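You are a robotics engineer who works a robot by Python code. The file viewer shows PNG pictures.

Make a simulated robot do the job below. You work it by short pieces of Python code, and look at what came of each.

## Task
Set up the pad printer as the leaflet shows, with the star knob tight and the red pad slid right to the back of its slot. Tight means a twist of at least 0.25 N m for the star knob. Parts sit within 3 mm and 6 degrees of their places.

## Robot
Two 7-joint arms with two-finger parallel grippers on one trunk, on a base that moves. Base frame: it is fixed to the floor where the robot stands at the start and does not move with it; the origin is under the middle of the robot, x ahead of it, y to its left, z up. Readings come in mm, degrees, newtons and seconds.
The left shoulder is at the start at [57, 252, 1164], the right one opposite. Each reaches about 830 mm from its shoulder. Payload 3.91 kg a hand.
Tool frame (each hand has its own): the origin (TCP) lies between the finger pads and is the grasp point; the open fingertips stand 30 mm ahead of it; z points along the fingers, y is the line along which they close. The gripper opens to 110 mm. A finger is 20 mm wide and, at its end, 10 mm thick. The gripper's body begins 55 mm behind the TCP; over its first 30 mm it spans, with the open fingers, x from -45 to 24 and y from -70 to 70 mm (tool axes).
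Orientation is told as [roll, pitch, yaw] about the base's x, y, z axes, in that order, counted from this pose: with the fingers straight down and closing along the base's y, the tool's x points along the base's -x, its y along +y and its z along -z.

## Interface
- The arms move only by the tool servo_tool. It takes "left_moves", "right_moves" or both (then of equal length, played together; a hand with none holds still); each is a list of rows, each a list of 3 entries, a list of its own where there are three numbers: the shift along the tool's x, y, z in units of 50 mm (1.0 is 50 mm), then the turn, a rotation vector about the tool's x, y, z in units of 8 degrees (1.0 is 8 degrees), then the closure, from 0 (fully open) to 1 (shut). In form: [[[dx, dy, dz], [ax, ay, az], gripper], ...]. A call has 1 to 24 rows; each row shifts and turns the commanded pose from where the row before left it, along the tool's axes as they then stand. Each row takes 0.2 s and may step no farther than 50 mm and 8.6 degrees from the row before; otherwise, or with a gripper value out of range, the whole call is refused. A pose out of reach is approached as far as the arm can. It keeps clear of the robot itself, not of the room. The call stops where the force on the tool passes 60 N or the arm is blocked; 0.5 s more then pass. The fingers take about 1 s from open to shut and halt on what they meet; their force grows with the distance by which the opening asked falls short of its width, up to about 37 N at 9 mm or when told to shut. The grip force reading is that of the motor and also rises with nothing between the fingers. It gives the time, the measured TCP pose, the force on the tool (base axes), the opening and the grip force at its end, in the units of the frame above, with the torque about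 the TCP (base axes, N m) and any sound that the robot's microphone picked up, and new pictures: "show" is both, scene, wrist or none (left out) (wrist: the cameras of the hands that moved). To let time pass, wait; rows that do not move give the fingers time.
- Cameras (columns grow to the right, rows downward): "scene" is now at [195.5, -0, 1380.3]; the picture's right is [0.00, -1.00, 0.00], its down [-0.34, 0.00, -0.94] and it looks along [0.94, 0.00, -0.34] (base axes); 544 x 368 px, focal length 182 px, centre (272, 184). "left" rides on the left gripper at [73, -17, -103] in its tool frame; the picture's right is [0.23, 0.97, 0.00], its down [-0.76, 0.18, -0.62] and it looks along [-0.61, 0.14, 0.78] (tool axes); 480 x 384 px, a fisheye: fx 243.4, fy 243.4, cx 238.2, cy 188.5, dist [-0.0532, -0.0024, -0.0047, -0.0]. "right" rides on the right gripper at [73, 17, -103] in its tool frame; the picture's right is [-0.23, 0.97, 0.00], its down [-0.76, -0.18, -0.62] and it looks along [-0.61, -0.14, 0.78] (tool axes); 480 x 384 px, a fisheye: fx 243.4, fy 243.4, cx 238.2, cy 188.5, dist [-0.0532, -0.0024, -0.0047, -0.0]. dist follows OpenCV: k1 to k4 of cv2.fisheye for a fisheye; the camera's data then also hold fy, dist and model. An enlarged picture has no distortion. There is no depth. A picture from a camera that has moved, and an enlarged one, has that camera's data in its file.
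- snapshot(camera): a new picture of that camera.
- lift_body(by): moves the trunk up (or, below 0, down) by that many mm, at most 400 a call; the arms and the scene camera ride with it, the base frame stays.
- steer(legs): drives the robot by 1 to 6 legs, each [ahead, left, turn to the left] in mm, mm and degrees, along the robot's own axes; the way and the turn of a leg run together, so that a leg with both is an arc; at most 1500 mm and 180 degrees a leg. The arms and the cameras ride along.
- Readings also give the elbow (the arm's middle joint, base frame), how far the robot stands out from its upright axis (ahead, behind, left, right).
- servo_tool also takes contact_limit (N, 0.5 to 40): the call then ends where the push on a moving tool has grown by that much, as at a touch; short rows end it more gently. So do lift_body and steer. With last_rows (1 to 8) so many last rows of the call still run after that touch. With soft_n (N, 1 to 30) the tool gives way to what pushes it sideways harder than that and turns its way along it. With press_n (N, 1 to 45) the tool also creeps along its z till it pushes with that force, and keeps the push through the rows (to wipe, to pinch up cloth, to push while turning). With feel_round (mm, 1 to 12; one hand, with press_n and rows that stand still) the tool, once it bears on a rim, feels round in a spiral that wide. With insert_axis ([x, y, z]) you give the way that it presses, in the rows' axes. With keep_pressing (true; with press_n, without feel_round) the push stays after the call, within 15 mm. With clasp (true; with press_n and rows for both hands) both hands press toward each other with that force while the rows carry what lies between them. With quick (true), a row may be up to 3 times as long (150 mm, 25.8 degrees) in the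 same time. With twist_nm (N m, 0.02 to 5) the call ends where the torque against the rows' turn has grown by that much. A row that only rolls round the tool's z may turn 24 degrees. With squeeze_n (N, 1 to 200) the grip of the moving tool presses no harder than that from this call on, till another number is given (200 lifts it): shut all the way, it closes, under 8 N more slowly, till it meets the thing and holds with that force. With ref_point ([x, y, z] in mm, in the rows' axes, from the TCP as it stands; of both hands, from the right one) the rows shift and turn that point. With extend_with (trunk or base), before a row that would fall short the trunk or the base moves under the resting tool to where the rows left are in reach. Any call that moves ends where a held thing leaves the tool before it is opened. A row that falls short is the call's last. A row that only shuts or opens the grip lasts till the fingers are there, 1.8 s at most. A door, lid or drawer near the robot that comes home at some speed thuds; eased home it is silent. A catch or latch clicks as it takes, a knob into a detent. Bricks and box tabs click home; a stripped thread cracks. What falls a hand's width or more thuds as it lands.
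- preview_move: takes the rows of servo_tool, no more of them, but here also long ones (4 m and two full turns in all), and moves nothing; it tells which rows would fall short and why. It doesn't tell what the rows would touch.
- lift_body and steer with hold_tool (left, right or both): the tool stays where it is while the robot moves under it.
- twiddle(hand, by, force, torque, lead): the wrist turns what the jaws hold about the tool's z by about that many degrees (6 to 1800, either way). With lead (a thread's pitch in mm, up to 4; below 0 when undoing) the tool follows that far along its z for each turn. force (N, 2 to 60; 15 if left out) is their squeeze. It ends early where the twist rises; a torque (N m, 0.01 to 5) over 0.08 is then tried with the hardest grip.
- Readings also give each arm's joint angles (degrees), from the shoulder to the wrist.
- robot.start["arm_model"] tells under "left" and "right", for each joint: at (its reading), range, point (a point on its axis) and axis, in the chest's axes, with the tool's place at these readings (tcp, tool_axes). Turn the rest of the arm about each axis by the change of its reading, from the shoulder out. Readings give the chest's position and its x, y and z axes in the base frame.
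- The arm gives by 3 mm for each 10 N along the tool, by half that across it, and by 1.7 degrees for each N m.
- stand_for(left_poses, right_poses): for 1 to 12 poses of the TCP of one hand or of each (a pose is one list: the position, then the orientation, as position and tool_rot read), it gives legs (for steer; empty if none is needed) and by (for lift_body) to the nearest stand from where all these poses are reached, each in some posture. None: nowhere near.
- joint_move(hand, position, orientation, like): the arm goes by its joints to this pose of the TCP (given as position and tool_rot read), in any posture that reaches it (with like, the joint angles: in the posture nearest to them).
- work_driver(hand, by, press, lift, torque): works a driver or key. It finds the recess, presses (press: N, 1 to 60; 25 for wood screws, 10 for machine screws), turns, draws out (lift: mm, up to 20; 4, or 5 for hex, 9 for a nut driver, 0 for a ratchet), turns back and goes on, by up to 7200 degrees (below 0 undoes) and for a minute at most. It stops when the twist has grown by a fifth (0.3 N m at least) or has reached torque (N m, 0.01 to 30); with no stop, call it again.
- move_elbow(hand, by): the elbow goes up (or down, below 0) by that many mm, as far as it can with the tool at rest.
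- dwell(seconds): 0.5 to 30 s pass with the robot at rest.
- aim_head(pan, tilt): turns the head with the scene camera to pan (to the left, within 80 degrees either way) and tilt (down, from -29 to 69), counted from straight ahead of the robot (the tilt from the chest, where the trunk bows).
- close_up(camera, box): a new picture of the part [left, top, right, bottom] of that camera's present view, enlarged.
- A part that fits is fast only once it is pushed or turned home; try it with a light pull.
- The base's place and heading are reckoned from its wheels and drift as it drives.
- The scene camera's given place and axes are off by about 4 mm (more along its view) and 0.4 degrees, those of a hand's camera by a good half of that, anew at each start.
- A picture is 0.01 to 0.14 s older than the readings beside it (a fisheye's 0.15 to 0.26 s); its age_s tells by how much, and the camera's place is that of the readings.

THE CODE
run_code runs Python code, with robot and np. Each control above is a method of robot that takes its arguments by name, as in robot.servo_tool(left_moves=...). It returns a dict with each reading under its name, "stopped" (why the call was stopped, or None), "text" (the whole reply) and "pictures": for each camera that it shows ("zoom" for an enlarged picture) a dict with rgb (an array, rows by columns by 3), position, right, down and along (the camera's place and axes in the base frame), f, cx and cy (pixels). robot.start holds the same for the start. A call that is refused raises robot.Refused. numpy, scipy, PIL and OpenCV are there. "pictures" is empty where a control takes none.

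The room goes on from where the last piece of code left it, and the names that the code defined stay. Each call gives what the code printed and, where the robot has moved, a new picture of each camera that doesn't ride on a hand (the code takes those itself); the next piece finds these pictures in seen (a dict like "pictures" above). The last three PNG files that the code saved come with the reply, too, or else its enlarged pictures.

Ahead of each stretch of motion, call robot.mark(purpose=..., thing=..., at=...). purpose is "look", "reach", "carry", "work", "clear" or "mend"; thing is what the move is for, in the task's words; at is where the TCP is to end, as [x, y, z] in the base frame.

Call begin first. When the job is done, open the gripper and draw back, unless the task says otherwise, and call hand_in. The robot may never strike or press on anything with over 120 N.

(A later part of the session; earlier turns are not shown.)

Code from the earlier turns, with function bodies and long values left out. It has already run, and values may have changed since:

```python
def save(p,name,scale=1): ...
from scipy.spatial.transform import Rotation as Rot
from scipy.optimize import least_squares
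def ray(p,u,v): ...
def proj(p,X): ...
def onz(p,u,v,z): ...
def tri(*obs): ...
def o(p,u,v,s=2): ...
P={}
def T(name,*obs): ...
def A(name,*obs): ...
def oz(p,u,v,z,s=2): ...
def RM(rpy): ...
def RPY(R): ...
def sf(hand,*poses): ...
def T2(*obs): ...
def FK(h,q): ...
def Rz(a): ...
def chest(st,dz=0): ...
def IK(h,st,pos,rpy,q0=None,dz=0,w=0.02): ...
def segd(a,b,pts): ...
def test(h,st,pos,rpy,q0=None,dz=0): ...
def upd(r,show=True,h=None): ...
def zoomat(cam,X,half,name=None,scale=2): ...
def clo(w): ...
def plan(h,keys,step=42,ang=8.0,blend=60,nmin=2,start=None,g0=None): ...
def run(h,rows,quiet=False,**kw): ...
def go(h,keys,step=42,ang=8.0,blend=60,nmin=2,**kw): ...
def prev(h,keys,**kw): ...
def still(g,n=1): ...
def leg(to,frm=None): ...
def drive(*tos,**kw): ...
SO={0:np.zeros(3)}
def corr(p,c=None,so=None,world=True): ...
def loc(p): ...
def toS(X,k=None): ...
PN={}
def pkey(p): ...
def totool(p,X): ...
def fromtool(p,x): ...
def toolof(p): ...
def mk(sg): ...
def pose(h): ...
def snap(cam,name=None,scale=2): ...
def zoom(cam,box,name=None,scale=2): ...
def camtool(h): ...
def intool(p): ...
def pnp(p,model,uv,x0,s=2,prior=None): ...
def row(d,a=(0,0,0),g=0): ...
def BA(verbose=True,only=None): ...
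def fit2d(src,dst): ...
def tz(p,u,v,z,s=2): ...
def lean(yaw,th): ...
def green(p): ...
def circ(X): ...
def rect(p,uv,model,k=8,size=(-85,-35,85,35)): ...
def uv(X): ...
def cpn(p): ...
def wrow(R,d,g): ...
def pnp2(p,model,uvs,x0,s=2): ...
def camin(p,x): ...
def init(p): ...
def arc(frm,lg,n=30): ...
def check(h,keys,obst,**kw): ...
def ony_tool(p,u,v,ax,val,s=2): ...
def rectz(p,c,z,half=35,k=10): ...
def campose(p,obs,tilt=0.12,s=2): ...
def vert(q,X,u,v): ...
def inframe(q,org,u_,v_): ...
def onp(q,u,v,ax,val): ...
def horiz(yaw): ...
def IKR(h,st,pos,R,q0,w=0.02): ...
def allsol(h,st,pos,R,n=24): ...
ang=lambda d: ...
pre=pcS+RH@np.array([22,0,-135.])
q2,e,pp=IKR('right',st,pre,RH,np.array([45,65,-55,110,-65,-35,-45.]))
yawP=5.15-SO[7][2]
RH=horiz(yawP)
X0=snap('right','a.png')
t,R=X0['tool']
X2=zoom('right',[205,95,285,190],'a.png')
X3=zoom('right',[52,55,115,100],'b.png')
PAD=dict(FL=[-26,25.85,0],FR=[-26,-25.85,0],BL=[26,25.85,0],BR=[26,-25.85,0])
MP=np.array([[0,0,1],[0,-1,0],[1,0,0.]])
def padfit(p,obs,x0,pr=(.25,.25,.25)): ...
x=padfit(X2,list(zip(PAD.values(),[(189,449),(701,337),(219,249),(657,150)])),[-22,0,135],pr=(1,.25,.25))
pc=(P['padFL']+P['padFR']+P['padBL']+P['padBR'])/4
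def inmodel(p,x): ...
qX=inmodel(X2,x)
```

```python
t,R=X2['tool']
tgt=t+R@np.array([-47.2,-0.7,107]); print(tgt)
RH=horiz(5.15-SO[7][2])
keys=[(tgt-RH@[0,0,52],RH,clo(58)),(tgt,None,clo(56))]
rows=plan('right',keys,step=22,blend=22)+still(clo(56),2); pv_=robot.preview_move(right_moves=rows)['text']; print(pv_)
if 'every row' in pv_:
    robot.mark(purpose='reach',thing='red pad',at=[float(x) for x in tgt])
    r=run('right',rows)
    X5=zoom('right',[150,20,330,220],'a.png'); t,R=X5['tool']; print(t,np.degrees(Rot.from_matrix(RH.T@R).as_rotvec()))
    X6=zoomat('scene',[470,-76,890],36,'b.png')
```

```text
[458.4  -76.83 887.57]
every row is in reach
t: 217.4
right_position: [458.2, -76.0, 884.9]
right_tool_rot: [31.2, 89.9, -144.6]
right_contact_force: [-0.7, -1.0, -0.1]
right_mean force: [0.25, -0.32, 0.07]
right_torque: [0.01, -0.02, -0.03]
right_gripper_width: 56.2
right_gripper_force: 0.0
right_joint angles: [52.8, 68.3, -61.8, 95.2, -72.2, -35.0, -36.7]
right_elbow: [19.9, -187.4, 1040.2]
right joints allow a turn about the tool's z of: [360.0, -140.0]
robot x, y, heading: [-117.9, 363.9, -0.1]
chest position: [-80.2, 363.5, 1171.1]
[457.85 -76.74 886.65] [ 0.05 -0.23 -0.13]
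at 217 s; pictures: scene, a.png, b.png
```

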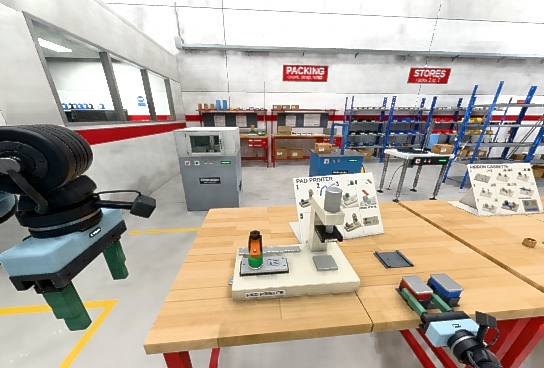

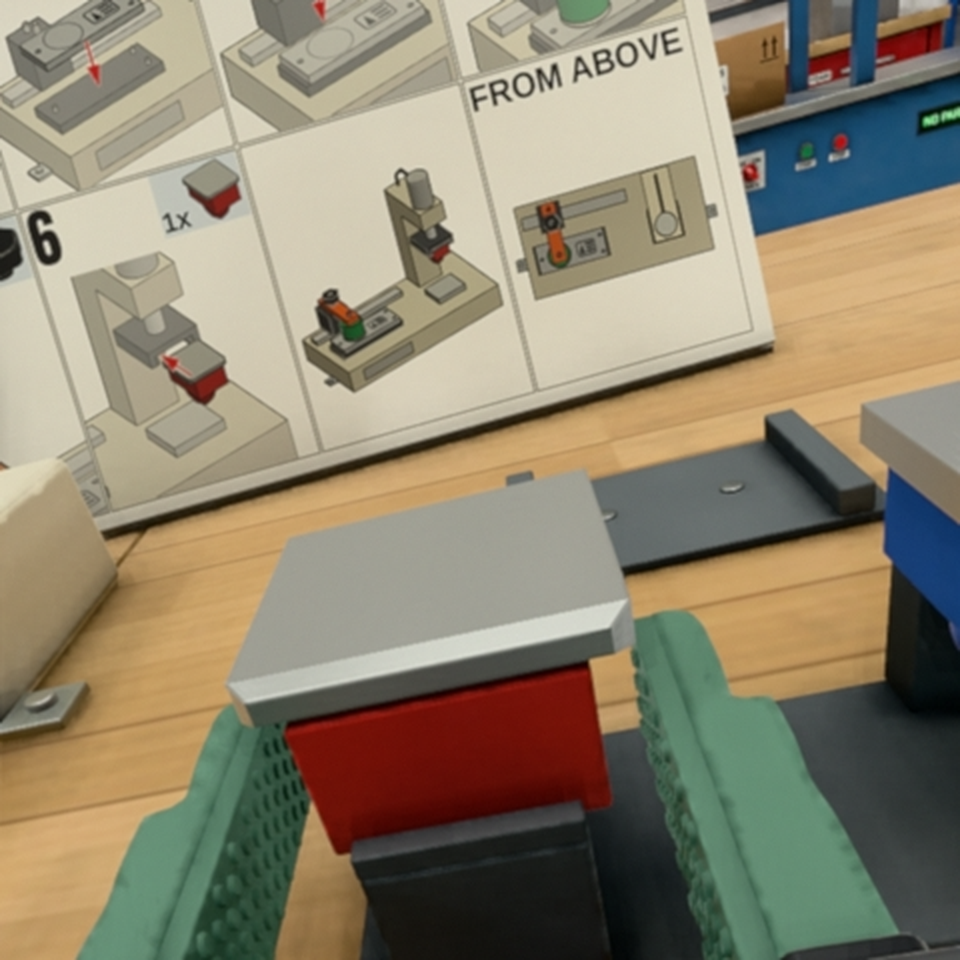

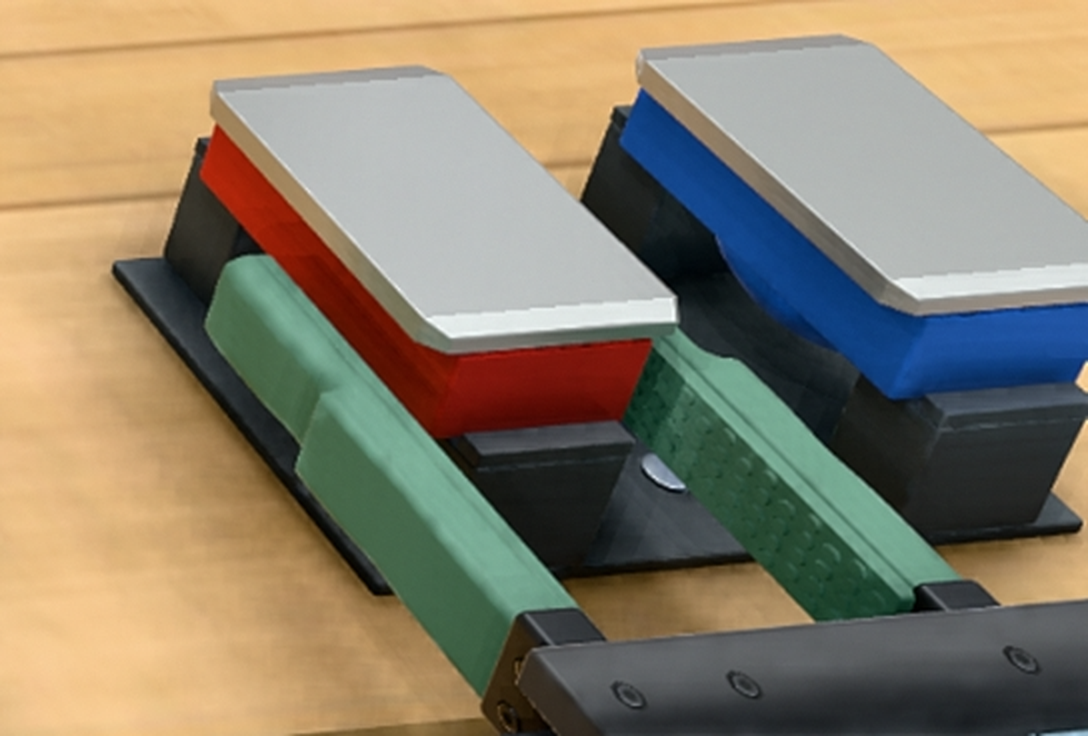

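```python
x=padfit(X5,list(zip(PAD.values(),[(228,684),(628,596),(289,539),(586,470)]))+[([-30,19.7,-27],(335,853)),([-30,-19.7,-27],(612,805))],[24,0,28],pr=(1,.25,.25))
```

```text
pose [25.22  1.47 27.61  0.07 -0.16  0.05] res [-0.7 -0.   0.6  0.7  0.7  0.  -0.5 -0.3  0.1  0.4 -0.3 -0.9]
at 217 s; pictures: none, as the robot has not moved
```

```python
r=run('right',[row([0.7,1.1,0],g=clo(52)),row([0,0,0],g=clo(48)),row([0,0,0],g=1),row([0,0,0],g=1),row([0,0,0],g=1)])
X7=zoom('right',[150,20,330,220],'a.png'); t,R=X7['tool']; print(t,np.degrees(Rot.from_matrix(RH.T@R).as_rotvec()))
```

```text
t: 218.8
right_position: [459.8, -77.1, 886.5]
right_tool_rot: [39.5, 89.9, -136.1]
right_contact_force: [0.8, -0.6, -0.3]
right_mean force: [0.12, 0.11, -0.31]
right_torque: [-0.02, 0.0, 0.01]
right_gripper_width: 39.5
right_gripper_force: 36.8
right_joint angles: [52.8, 68.4, -61.7, 95.2, -72.2, -34.9, -36.6]
right_elbow: [18.2, -186.3, 1042.7]
right joints allow a turn about the tool's z of: [360.0, -140.0]
robot x, y, heading: [-117.9, 363.9, -0.1]
chest position: [-80.2, 363.6, 1171.1]
[459.09 -77.3  887.94] [ 0.14 -0.01 -0.16]
at 219 s; pictures: scene, a.png
```

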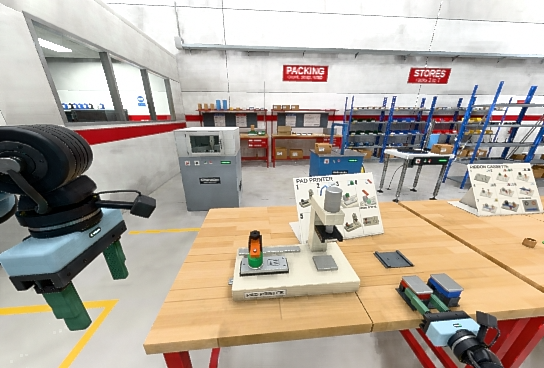

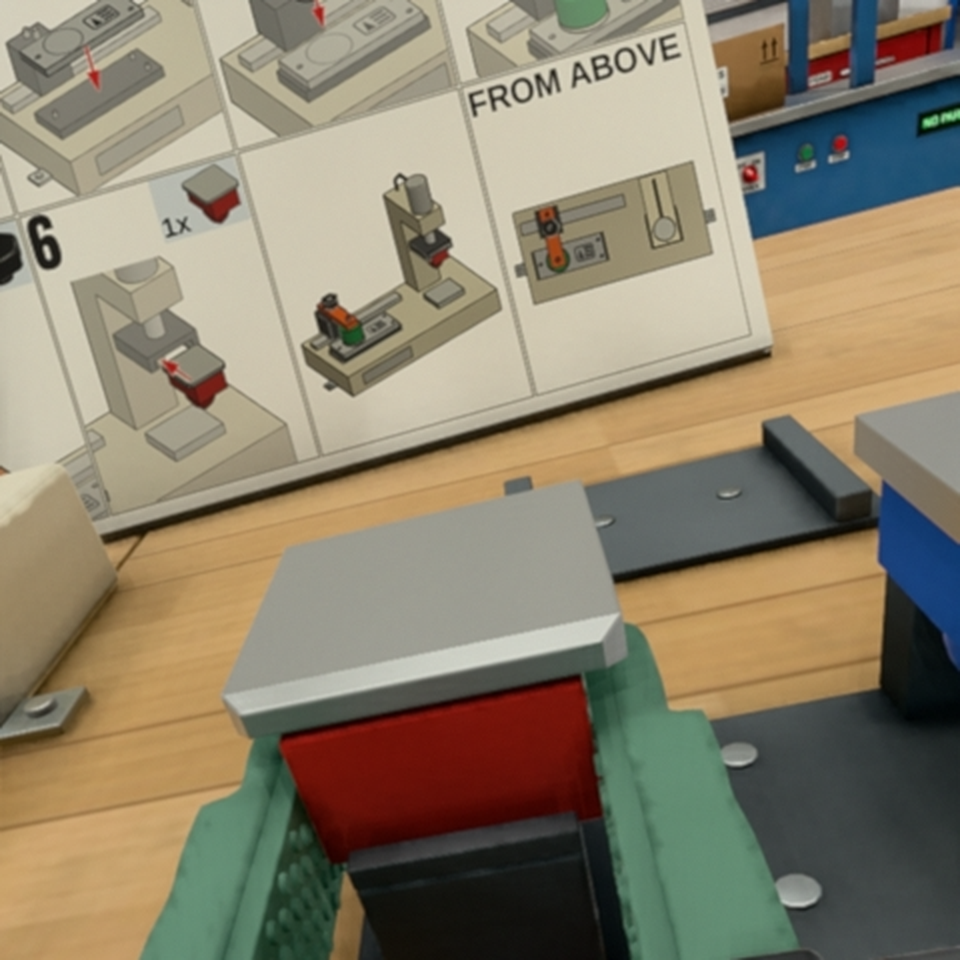

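```python
xp=padfit(X7,list(zip(PAD.values(),[(222,698),(621,611),(286,549),(581,481)])),[24,0,28],pr=(.6,.25,.25))
sS=toS((P['slotFLtop']+P['slotFRtop'])/2); RI=horiz(5.22-SO[7][2])
tgt=sS+[0,0,-8.7]-RI@(xp[:3]+[0,0,30+15]); print(sS,tgt)
t,R=X7['tool']
keys=[(t+[-2,0,75],None),(tgt-RI@[0,0,16]+[0,-25,0],RI),(tgt,None)]
rows=[row([4,0,0],g=1)]+plan('right',keys,step=30,blend=35,start=(t+[0,0,4],R))+still(1,3); pv_=robot.preview_move(right_moves=rows)['text']; print(len(rows),pv_)
if 'every row' in pv_:
    robot.mark(purpose='carry',thing='red pad',at=[float(x) for x in tgt+RI@[0,0,79]])
    r=run('right',rows)
    Y1=zoom('right',[170,30,320,200],'a.png'); t,R=Y1['tool']; print(t,np.degrees(Rot.from_matrix(RI.T@R).as_rotvec()))
    Y2=zoomat('scene',[530,171,1015],32,'b.png')
```

```text
pose [23.84  0.33 27.04  0.   -0.13 -0.04] res [-0.2 -0.3  0.3  0.5  0.4  0.2 -0.6 -0.5]
[ 546.03  172.22 1035.12] [ 474.17  167.1  1002.58]
17 every row is in reach
t: 222.5
right_position: [476.4, 167.2, 1004.5]
right_tool_rot: [-64.6, 89.6, 119.7]
right_contact_force: [-0.4, 0.7, -0.1]
right_mean force: [0.19, 0.15, -1.03]
right_torque: [0.01, 0.03, 0.0]
right_gripper_width: 39.5
right_gripper_force: 37.0
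right_joint angles: [71.9, 46.6, -68.1, 117.2, -27.6, -59.7, -93.2]
right_elbow: [127.4, -114.0, 1005.2]
right joints allow a turn about the tool's z of: [240.0, -130.0]
robot x, y, heading: [-117.9, 363.9, -0.1]
chest position: [-80.2, 363.5, 1171.3]
[ 478.02  167.48 1005.58] [ 0.01 -0.29  0.32]
at 222 s; pictures: scene, a.png, b.png
```

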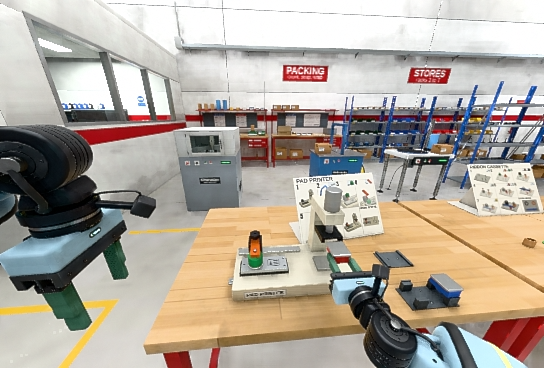

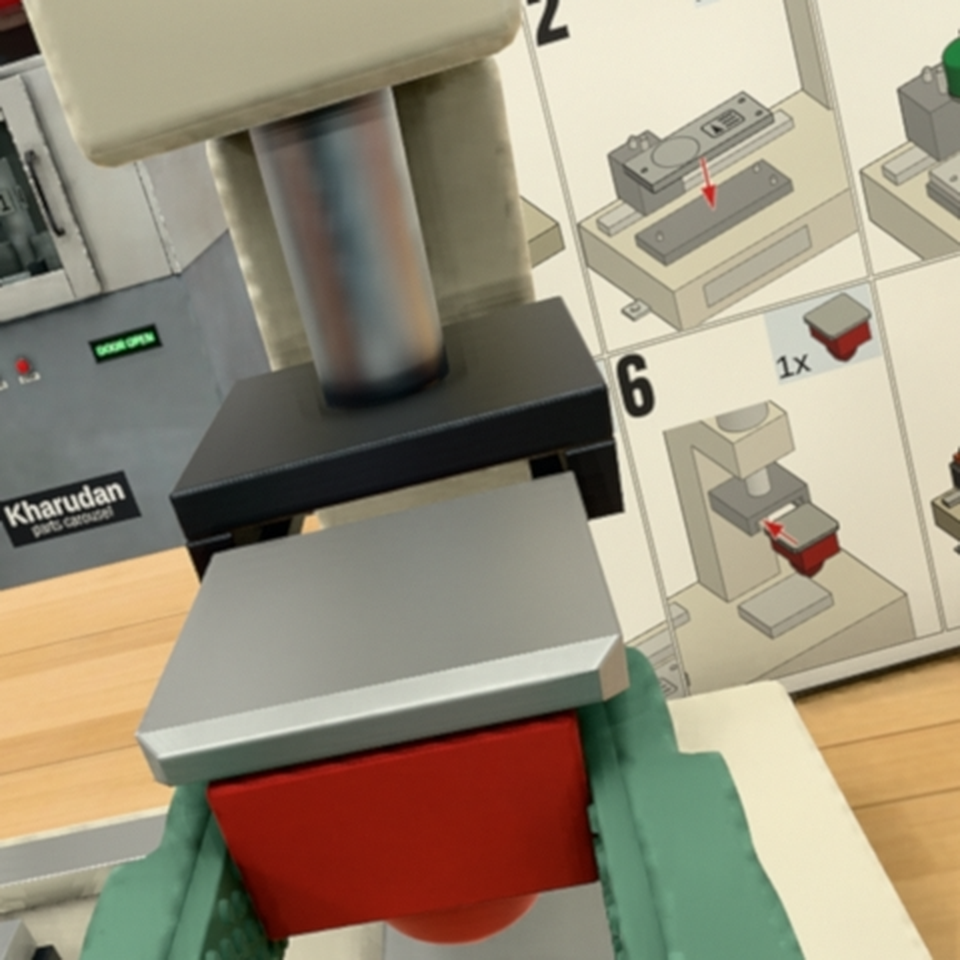

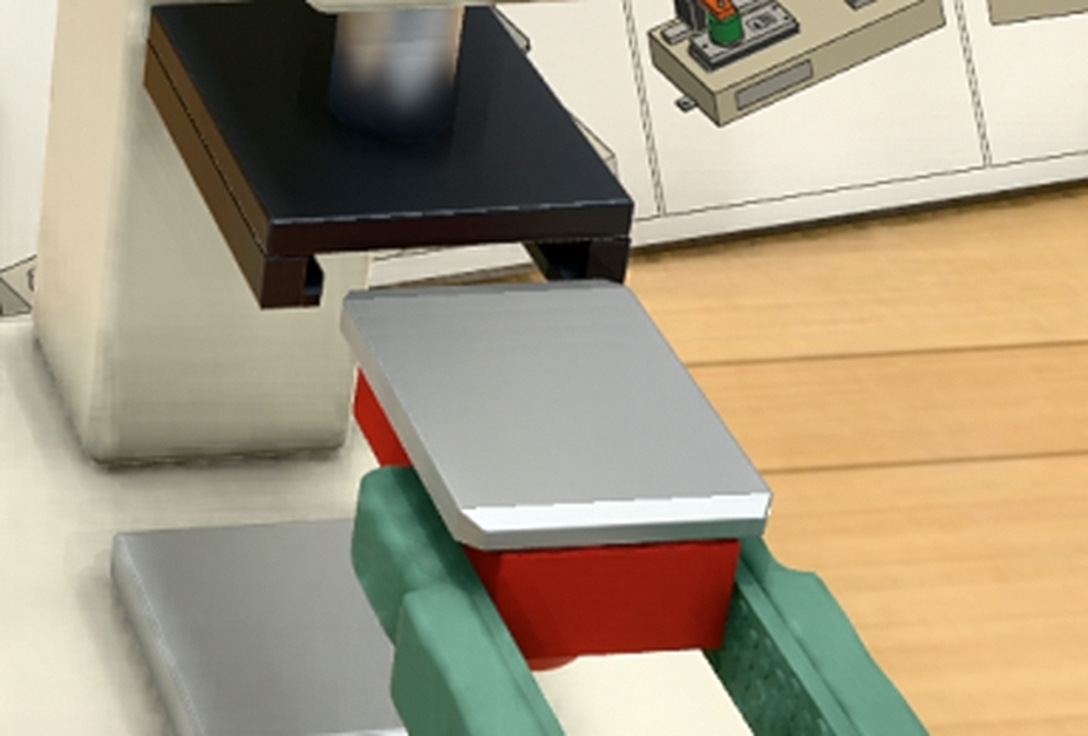

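```python
SL=dict(TL=[0,33.65,0],TR=[0,-33.65,0],BL=[69.8,33.65,0],BR=[69.8,-33.65,0],roofL=[0,33.9,-8],roofR=[0,-33.9,-8],botL=[0,34,-19],botR=[0,-34,-19],inR=[0,-26.4,-8],inL=[0,26.4,-8])
PD=dict(PAD,redL=[-30,19.7,-27],redR=[-30,-19.7,-27],endL=[-30,22.9,-1.1],endR=[-30,-22.9,-1.1])
def joint(views,x0):
    M=Rz(-(5.22-SO[7][2])); base=[]
    for p,_,_ in views:
        q0=loc(p); base.append((q0,M@(q0['position']-sS),M@np.array([q0['right'],q0['down'],q0['along']]).T))
    def cams(x):
        out=[]
        for i,(q0,pos,Rc) in enumerate(base):
            y=x[6+6*i:12+6*i]; q=dict(q0); q['position']=pos+y[:3]; q['right'],q['down'],q['along']=(Rot.from_rotvec(np.radians(y[3:])).as_matrix()@Rc).T; out.append(q)
        return out
    def f(x):
        r=[]; Rp=Rot.from_rotvec(np.radians(x[3:6])).as_matrix()
        for q,(p,so,po) in zip(cams(x),views):
            r+=[(proj(q,SL[k])-np.array(u)/2)/.6 for k,u in so.items()]+[(proj(q,Rp@np.array(PD[k],float)+x[:3])-np.array(u)/2)/.6 for k,u in po.items()]
        return np.r_[np.concatenate(r),(x[6:].reshape(-1,6)/[2,2,1.5,.15,.15,.2]).ravel(),x[3:6]/1.0]
    s=least_squares(f,np.r_[x0,np.zeros(3+6*len(views))],loss='soft_l1',f_scale=2); cov=np.linalg.inv(s.jac.T@s.jac)
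    print('pad',s.x[:6],'sd',np.sqrt(np.diag(cov))[:6]); print('cams',s.x[6:]); print((s.fun[:-(3+6*len(views))]*.6).round(1)); return s.x,cams(s.x)
xj,qs_=joint([(Y1,dict(TL=(170,497),TR=(606,385),BL=(236,381),BR=(561,296),roofL=(187,543),roofR=(613,440),botR=(624,510),inR=(564,451)),dict(FL=(137,738),FR=(621,635),BL=(213,556),BR=(573,472),redL=(275,941),redR=(598,881))),
       (Y2,dict(TL=(270,221),TR=(634,202),BL=(151,7),botL=(261,309),roofL=(266,257),roofR=(630,237)),dict(FL=(461,508),FR=(772,492),BL=(345,299),BR=(631,288)))],[-42,0,-7])
padfit(Y1,list(zip(PAD.values(),[(137,738),(621,635),(213,556),(573,472)])),[24,0,28],pr=(.6,.25,.25));
```

```text
pad [-42.07  -0.25  -5.69   0.35  -0.    -0.32] sd [0.28 0.14 0.18 0.18 0.17 0.17]
cams [-1.19 -0.16  0.25  0.08  0.04 -0.06 -1.18  0.81 -0.29  0.04 -0.12 -0.01]
[-0.3 -1.2 -0.5 -0.5 -0.6  0.5 -0.  -0.7  0.2  1.1  0.6 -0.   0.1  1.   0.2  0.6  0.   0.1 -0.1  0.4  1.6 -0.2 -0.6 -0.  -3.1 -0.6  1.2 -0.3  0.6
 -0.3 -0.2 -0.6  1.  -0.4 -0.6 -0.3 -0.1  0.4 -0.4  0.4 -0.1  0.4  0.6  0.2 -0.1  0.7 -0.5 -0.6]
pose [23.98  0.33 26.81 -0.05  0.17  0.02] res [-0.5 -0.   0.5 -0.1  0.9  0.  -0.8  0.1]
at 222 s; pictures: none, as the robot has not moved
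```

```python
rows=[row([-2,0,3],[0.16,0,-0.17],1),row([-1.3,0,3],[0.16,0,-0.17],1),row([0,0,3],g=1)]+[row([0,0,3],g=1)]*5+still(1,2)
r=run('right',rows,contact_limit=8)
Y3=zoom('right',[170,30,320,200],'a.png'); t,R=Y3['tool']; print(t,np.degrees(Rot.from_matrix(RI.T@R).as_rotvec()))
Y4=zoomat('scene',[530,171,1015],32,'b.png')
```

```text
t: 224.6
right_position: [498.3, 167.7, 1001.7]
right_tool_rot: [157.5, 89.9, -18.0]
right_contact_force: [-0.3, 0.0, 2.3]
right_mean force: [-0.47, 0.69, 1.84]
right_torque: [0.0, -0.14, 0.03]
right_gripper_width: 39.5
right_gripper_force: 36.8
right_joint angles: [72.9, 44.5, -67.9, 112.1, -28.0, -56.5, -92.8]
right_elbow: [136.5, -101.7, 1003.1]
right joints allow a turn about the tool's z of: [240.0, -130.0]
robot x, y, heading: [-117.9, 363.9, -0.1]
chest position: [-80.6, 363.7, 1171.4]
[ 499.9   167.56 1000.94] [ 0.07  0.16 -0.14]
at 225 s; pictures: scene, a.png, b.png
```

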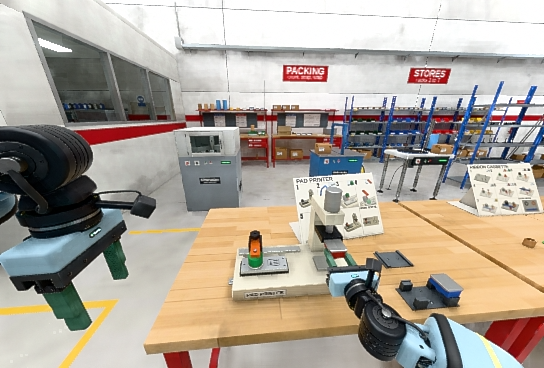

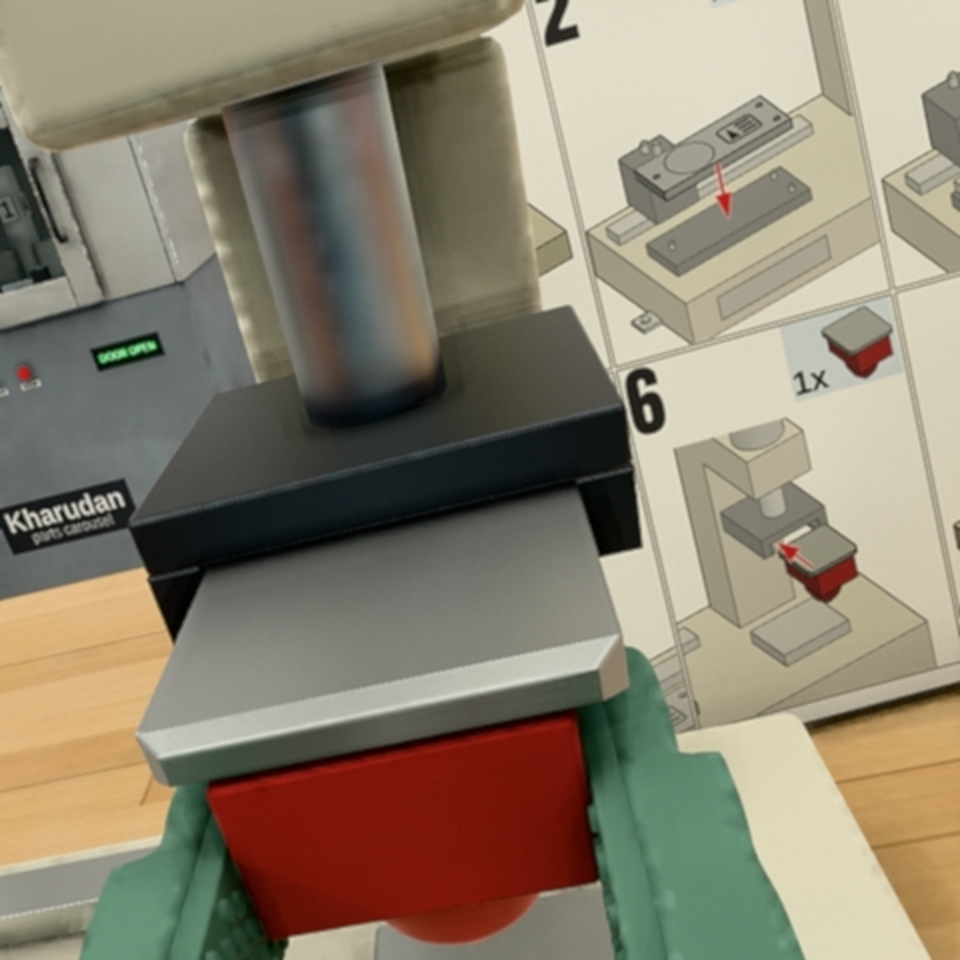

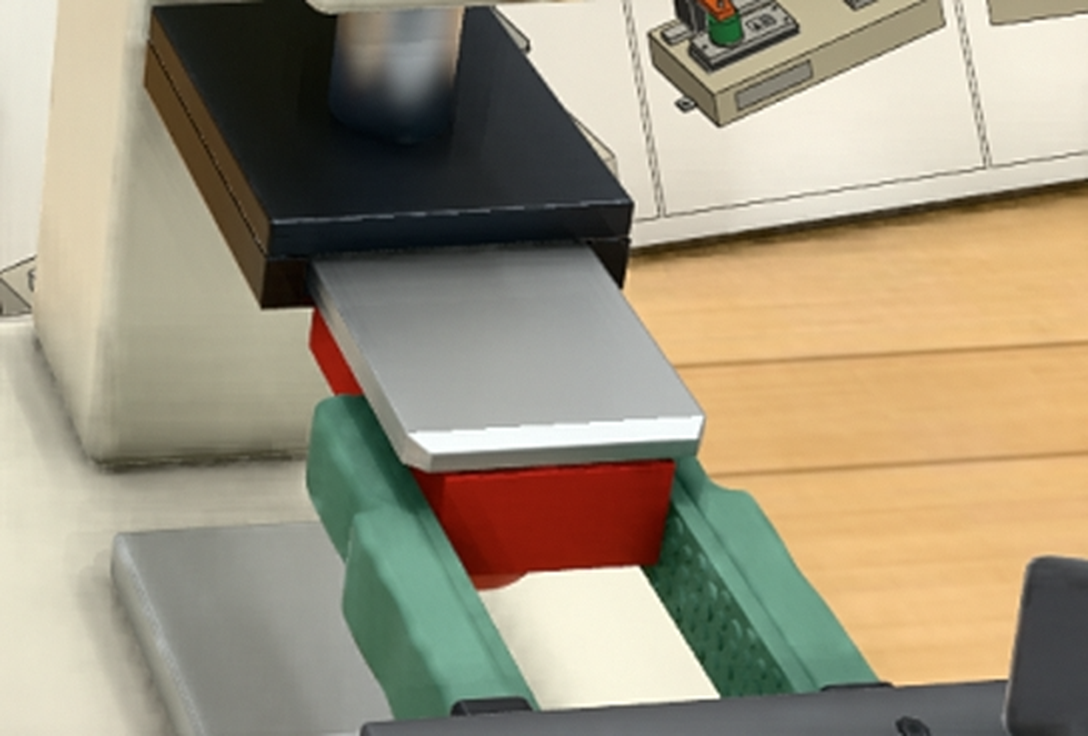

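```python
robot.mark(purpose='work',thing='red pad',at=[553,172,1002])
rows=[row([0.4,0,3],g=1)]+[row([0,0,4.5],g=1)]*9+[row([0,0,2.5],g=1)]*9+still(1,1)
r=run('right',rows,contact_limit=12)
Y5=zoom('right',[150,30,330,220],'a.png'); t,R=Y5['tool']; print(t,np.degrees(Rot.from_matrix(RI.T@R).as_rotvec()))
Y6=zoomat('scene',[540,171,1015],32,'b.png')
```

```text
t: 228.5
right_position: [550.1, 172.6, 1001.2]
right_tool_rot: [113.2, 89.9, -62.3]
right_contact_force: [-6.2, -2.4, 1.9]
right_torque: [0.02, 0.04, 0.09]
right_gripper_width: 39.5
right_gripper_force: 36.9
right_joint angles: [76.5, 39.2, -67.2, 100.6, -26.6, -50.3, -92.9]
right_elbow: [163.2, -78.6, 1001.7]
right joints allow a turn about the tool's z of: [220.0, -130.0]
robot x, y, heading: [-117.9, 363.9, -0.1]
chest position: [-79.6, 364.3, 1172.0]
stopped in row 17 (right hand): the force on the tool changed by as much as was asked; the commanded pose now lies on the row's line, as far along as the tool got
[ 549.93  172.23 1003.16] [ 0.14  0.05 -0.09]
at 228 s; pictures: scene, a.png, b.png
```

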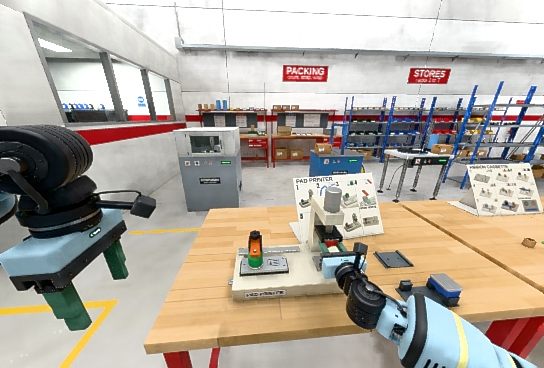

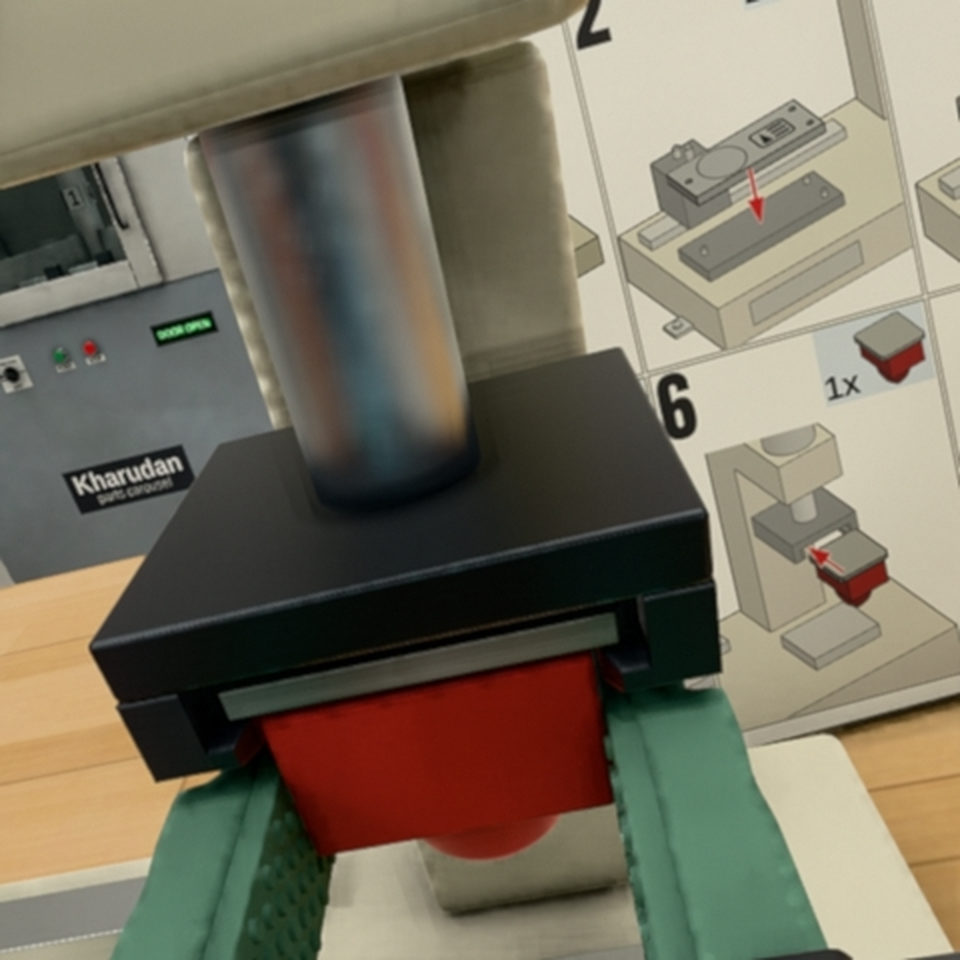

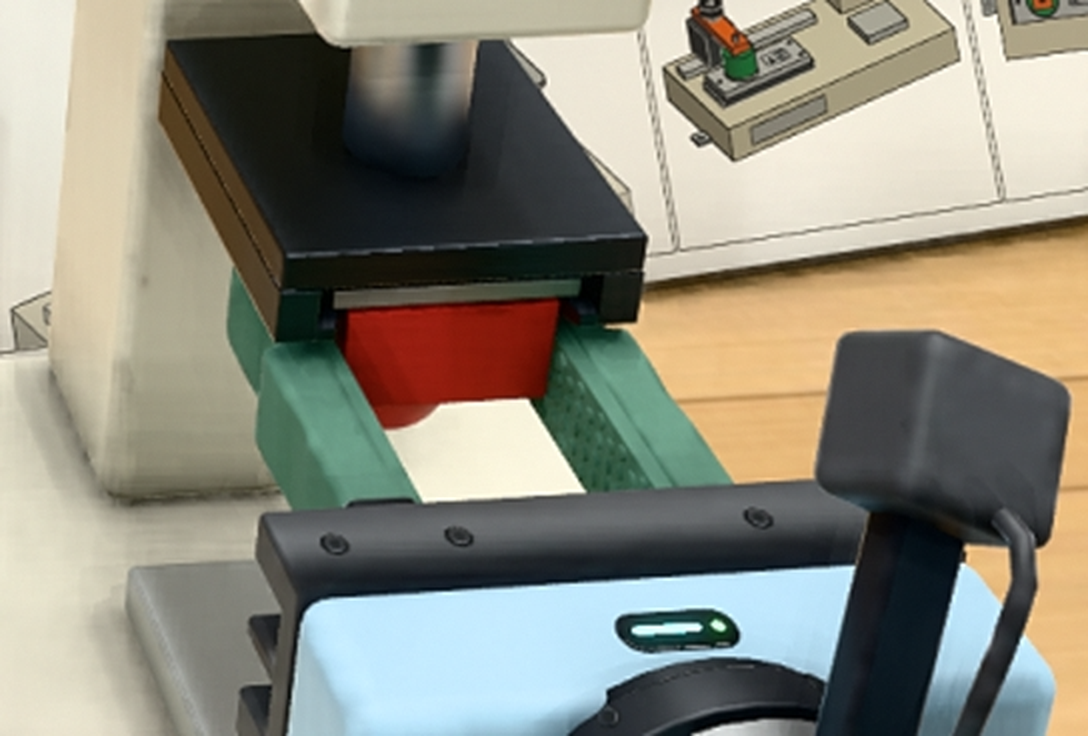

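```python
def depth(Yh,a,b,Ys,c,d):
    x,_=joint([(Yh,a,b),(Ys,c,d)],[31,0,-8.5]); return x
x1=depth(Y5,dict(TL=(90,646),TR=(706,510),BL=(219,444),BR=(620,348),roofL=(116,707),roofR=(714,580),botR=(722,670),botL=(156,781),inR=(640,595)),dict(endL=(219,694),endR=(614,613),redL=(320,856),redR=(612,803)),
 Y6,dict(TL=(286,254),TR=(646,236),BL=(167,42),botL=(277,341),botR=(638,321)),dict(redR=(545,396)))
r=run('right',still(1,6),press_n=25)
Y7=zoom('right',[150,30,330,220],'a.png'); t,R=Y7['tool']; print(t,np.degrees(Rot.from_matrix(RI.T@R).as_rotvec()))
Y8=zoomat('scene',[540,171,1015],32,'b.png')
```

```text
pad [31.97 -0.11 -9.14  0.33 -0.02  0.37] sd [0.4  0.23 0.4  0.32 0.53 0.53]
cams [ 0.53  0.33 -0.93  0.03 -0.03 -0.07 -1.09  1.45  0.31  0.05 -0.08 -0.07]
[-1.2 -0.8 -0.4 -0.8 -0.6  0.8  0.3 -0.9  1.  -0.5 -0.3  0.6 -0.3  0.5  0.7  0.4  1.   0.6  0.6  0.1 -0.6  0.3 -1.5 -0.1  1.1 -0.3  0.1  0.2  0.8
 -0.7  0.6 -0.6 -1.   0.6 -1.   0.3  0.2 -0. ]
t: 229.8
right_position: [550.2, 172.7, 1001.2]
right_tool_rot: [162.5, 89.7, -13.0]
right_contact_force: [-23.8, -6.3, 0.9]
right_mean force: [-19.36, -5.09, 1.48]
right_torque: [0.03, -0.14, 0.02]
right_gripper_width: 39.5
right_gripper_force: 36.2
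right_joint angles: [76.5, 38.9, -67.2, 100.0, -26.9, -49.9, -92.7]
right_elbow: [161.2, -73.8, 1005.1]
right joints allow a turn about the tool's z of: [220.0, -130.0]
robot x, y, heading: [-118.0, 363.8, -0.1]
chest position: [-79.9, 363.3, 1171.6]
[ 550.29  172.39 1002.14] [ 0.14  0.17 -0.2 ]
at 230 s; pictures: scene, a.png, b.png
```

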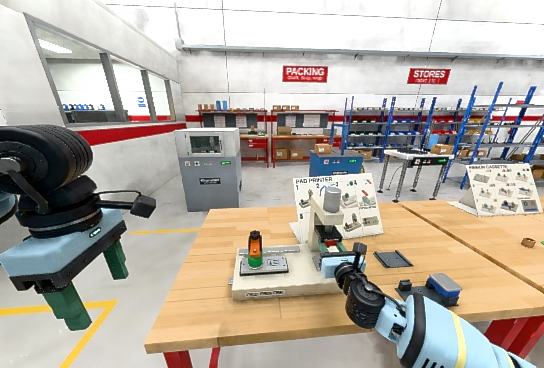

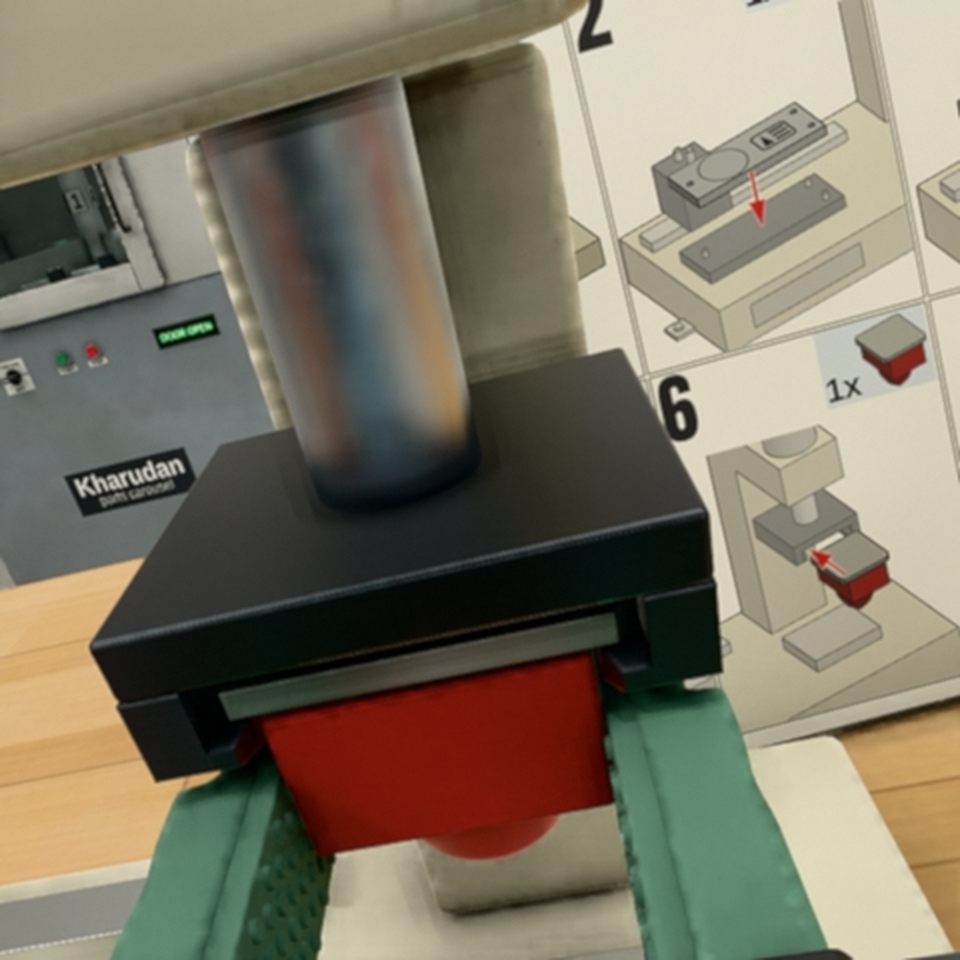

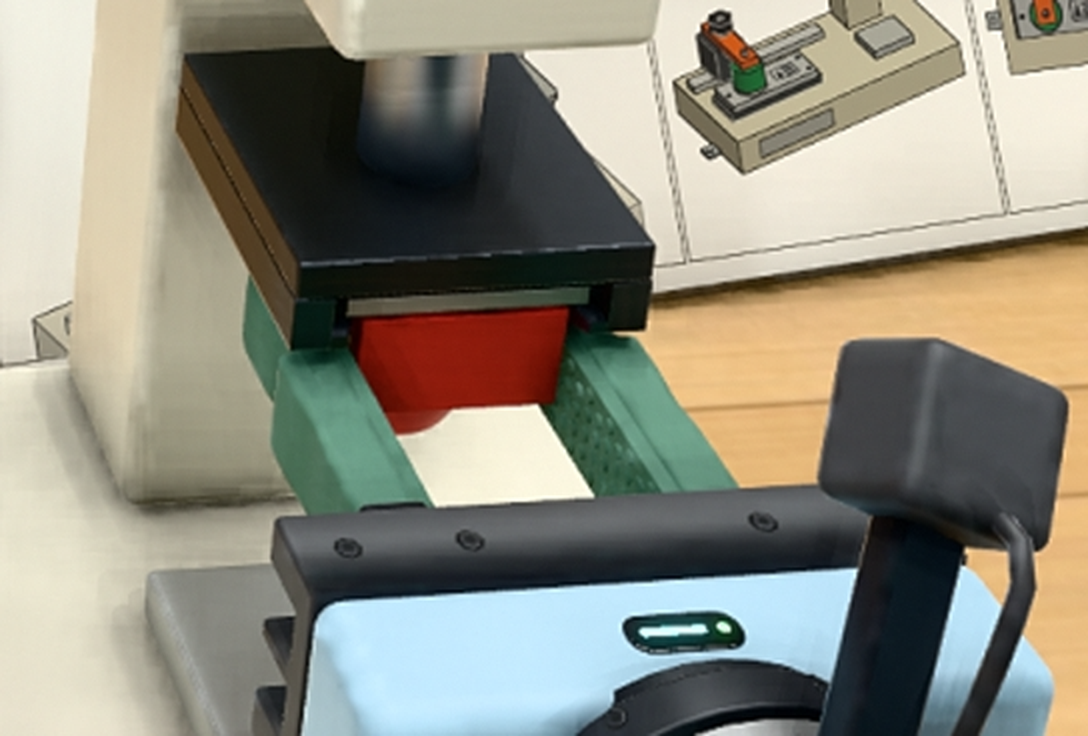

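```python
xj,qs_=joint([(Y5,dict(TL=(90,646),TR=(706,510),BL=(219,444),BR=(620,348),roofL=(116,707),roofR=(714,580),botR=(722,670),botL=(156,781),inR=(640,595)),dict(endL=(219,694),endR=(614,613),redL=(320,856),redR=(612,803))),
 (Y6,dict(TL=(286,254),TR=(646,236),BL=(167,42),botL=(277,341),botR=(638,321)),dict(redR=(545,396)))],[31,0,-8.5])
qh,qsn=qs_
print('ram',circ([onp(qh,u,v,2,0) for u,v in ((316,491),(335,506),(375,512),(420,503),(458,485),(478,462))]),circ([onp(qsn,u,v,2,0) for u,v in ((345,150),(365,170),(405,178),(445,172),(468,150))]))
print('finger top step L',tri((qh,178/2,797/2),(qsn,272/2,347/2)))
print('finger top edge in tool',ony_tool(Y1,722,754,1,19.75+15),ony_tool(Y1,678,752,1,19.75+10),ony_tool(Y1,632,647,1,19.75+5))
q0=loc(X6); t,R=X5['tool']
for (u,v,y) in ((240,257,-28-8),(328,393,-28-14),(520,612,-28-16)):
    o_,d_=ray(q0,u/2,v/2); o_=R.T@(o_-t); d_=R.T@d_; print(o_+d_*(y-o_[1])/d_[1])
```

```text
pad [31.97 -0.11 -9.14  0.33 -0.02  0.37] sd [0.4  0.23 0.4  0.32 0.53 0.53]
cams [ 0.53  0.33 -0.93  0.03 -0.03 -0.07 -1.09  1.45  0.31  0.05 -0.08 -0.07]
[-1.2 -0.8 -0.4 -0.8 -0.6  0.8  0.3 -0.9  1.  -0.5 -0.3  0.6 -0.3  0.5  0.7  0.4  1.   0.6  0.6  0.1 -0.6  0.3 -1.5 -0.1  1.1 -0.3  0.1  0.2  0.8
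 -0.7  0.6 -0.6 -1.   0.6 -1.   0.3  0.2 -0. ]
ram (array([31.65,  0.04]), np.float64(11.136431771525585), np.float64(1.418987004433891)) (array([32.06,  0.39]), np.float64(12.037871779494695), np.float64(0.8804207500037364))
finger top step L (array([  2.28,  33.47, -22.55]), [0.6, 0.6])
finger top edge in tool [ 8.62 34.75 -0.38] [12.5  29.75 -4.48] [ 35.74  24.75 -26.05]
[ 10.33 -36.    29.09]
[ 10.6  -42.    -0.25]
[ 13.63 -44.   -44.08]
at 230 s; pictures: none, as the robot has not moved
```

```python
t,R=pose('right')
robot.mark(purpose='clear',thing='red pad',at=[float(x) for x in t+RI@[-4,0,-130]])
r=run('right',still(clo(54),2),quiet=True); print(r['right_gripper_width'],r['right_contact_force'],r['right_position'])
t,R=pose('right')
keys=[(t+RI@[-2,0,-60],None,clo(56)),(t+RI@[-4,0,-130],None,clo(70))]
rows=plan('right',keys,step=28,blend=20)+still(clo(70),2); pv_=robot.preview_move(right_moves=rows)['text']; print(pv_)
if 'every row' in pv_ and r['right_gripper_width']>50:
    r=run('right',rows)
    Z1=zoom('right',[190,60,290,170],'a.png')
    Z2=zoomat('scene',[560,171,1005],32,'b.png')
    Z3=zoom('scene',[220,165,470,335],'c.png')
```

```text
54.3 [-0.2, 0.6, -0.9] [550.5, 172.3, 1001.1]
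every row is in reach
t: 234.4
right_position: [431.1, 164.6, 997.6]
right_tool_rot: [13.7, 89.8, -161.8]
right_contact_force: [-1.1, 0.5, -0.2]
right_mean force: [-0.22, -0.05, -0.04]
right_torque: [-0.03, 0.01, -0.03]
right_gripper_width: 70.3
right_gripper_force: 0.1
right_joint angles: [66.2, 49.9, -67.2, 125.4, -31.0, -63.5, -94.1]
right_elbow: [103.8, -125.4, 997.6]
right joints allow a turn about the tool's z of: [250.0, -120.0]
robot x, y, heading: [-117.9, 363.9, -0.1]
chest position: [-78.2, 363.2, 1171.0]
at 234 s; pictures: scene, a.png, b.png, c.png
```

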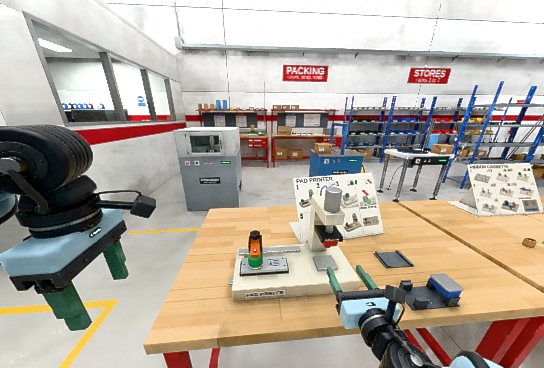

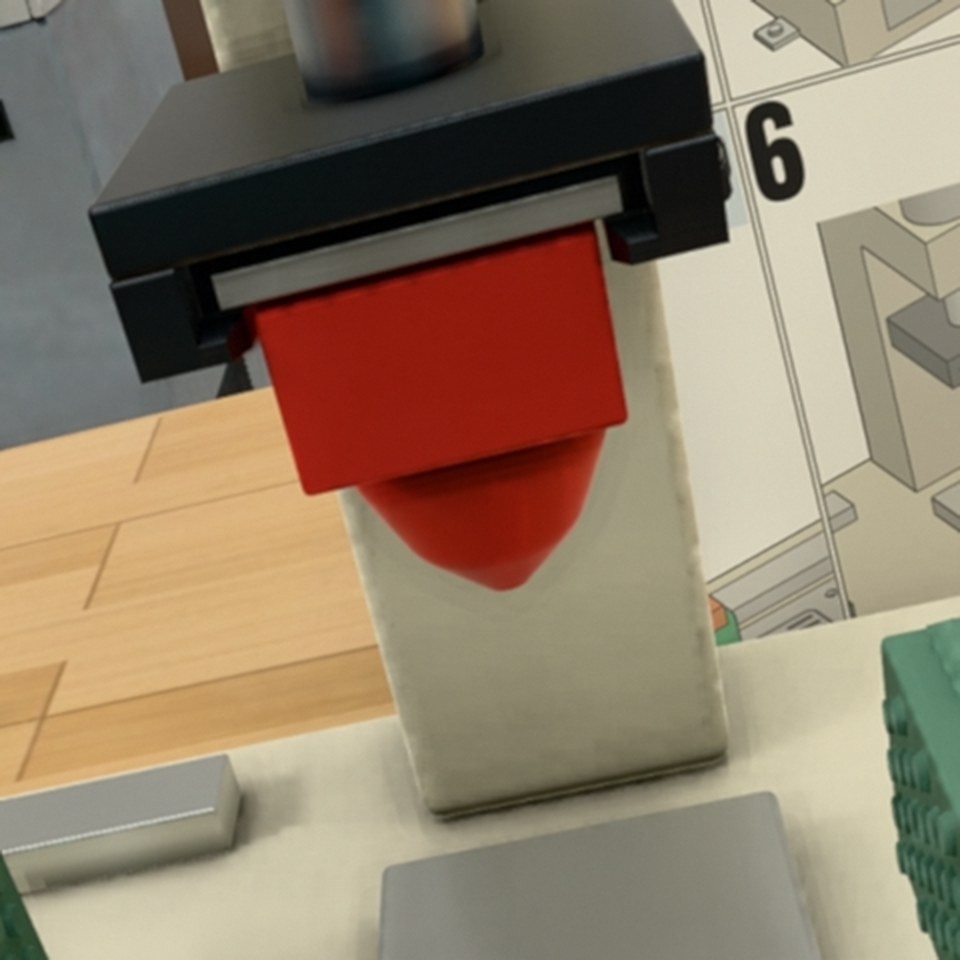

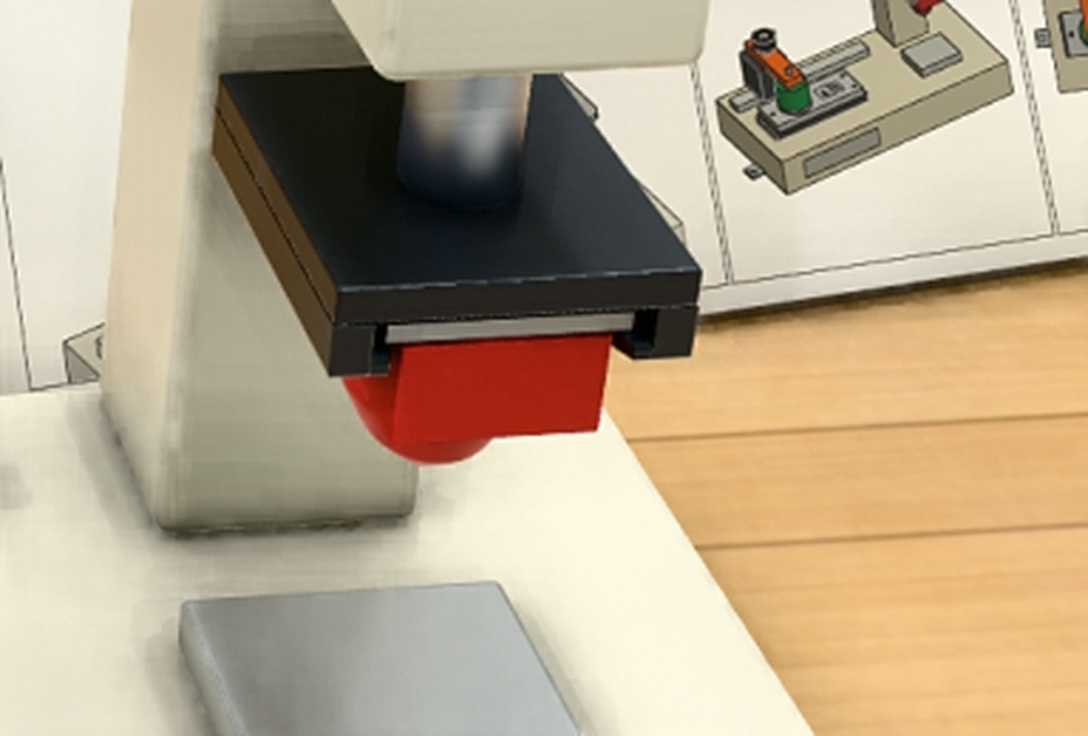

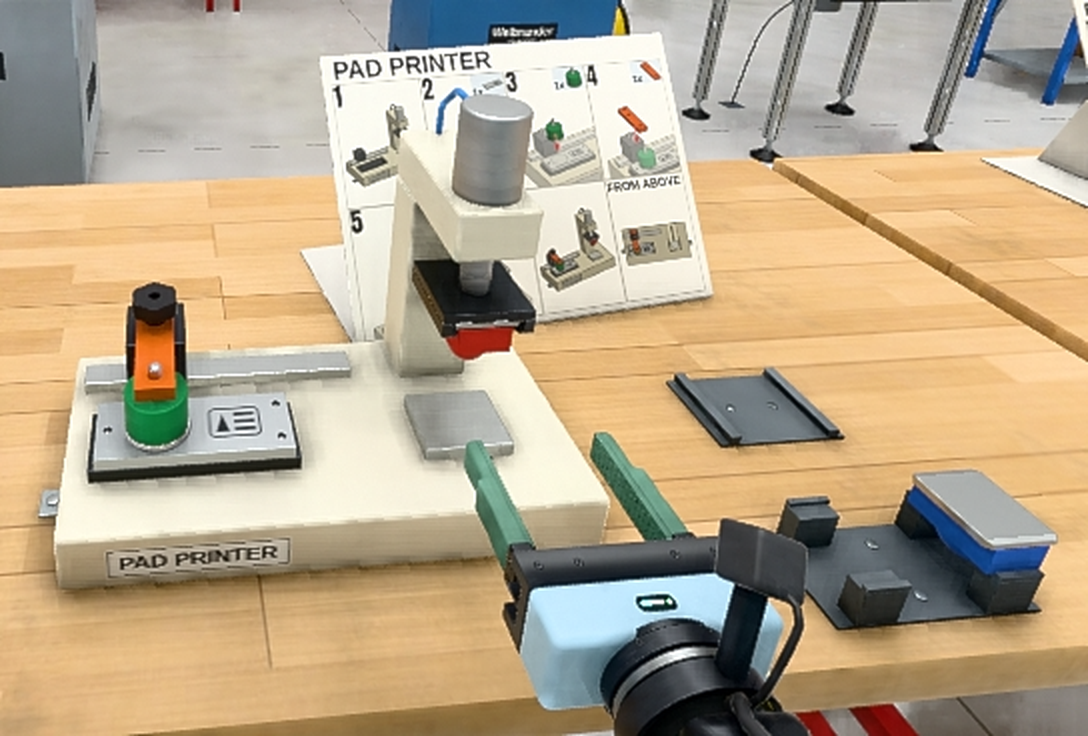

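```python
from PIL import Image
r=robot.snapshot(camera="scene")
p=r["pictures"]["scene"]
Image.fromarray(p["rgb"].astype(np.uint8)).resize((1088,736)).save("final_scene.png")
r2=robot.snapshot(camera="right")
Image.fromarray(r2["pictures"]["right"]["rgb"].astype(np.uint8)).resize((960,768)).save("final_right.png")
r3=robot.snapshot(camera="left")
Image.fromarray(r3["pictures"]["left"]["rgb"].astype(np.uint8)).resize((960,768)).save("final_left.png")
print(r["text"])
```

```text
taken
at 234 s; pictures: final_scene.png, final_right.png, final_left.png
```

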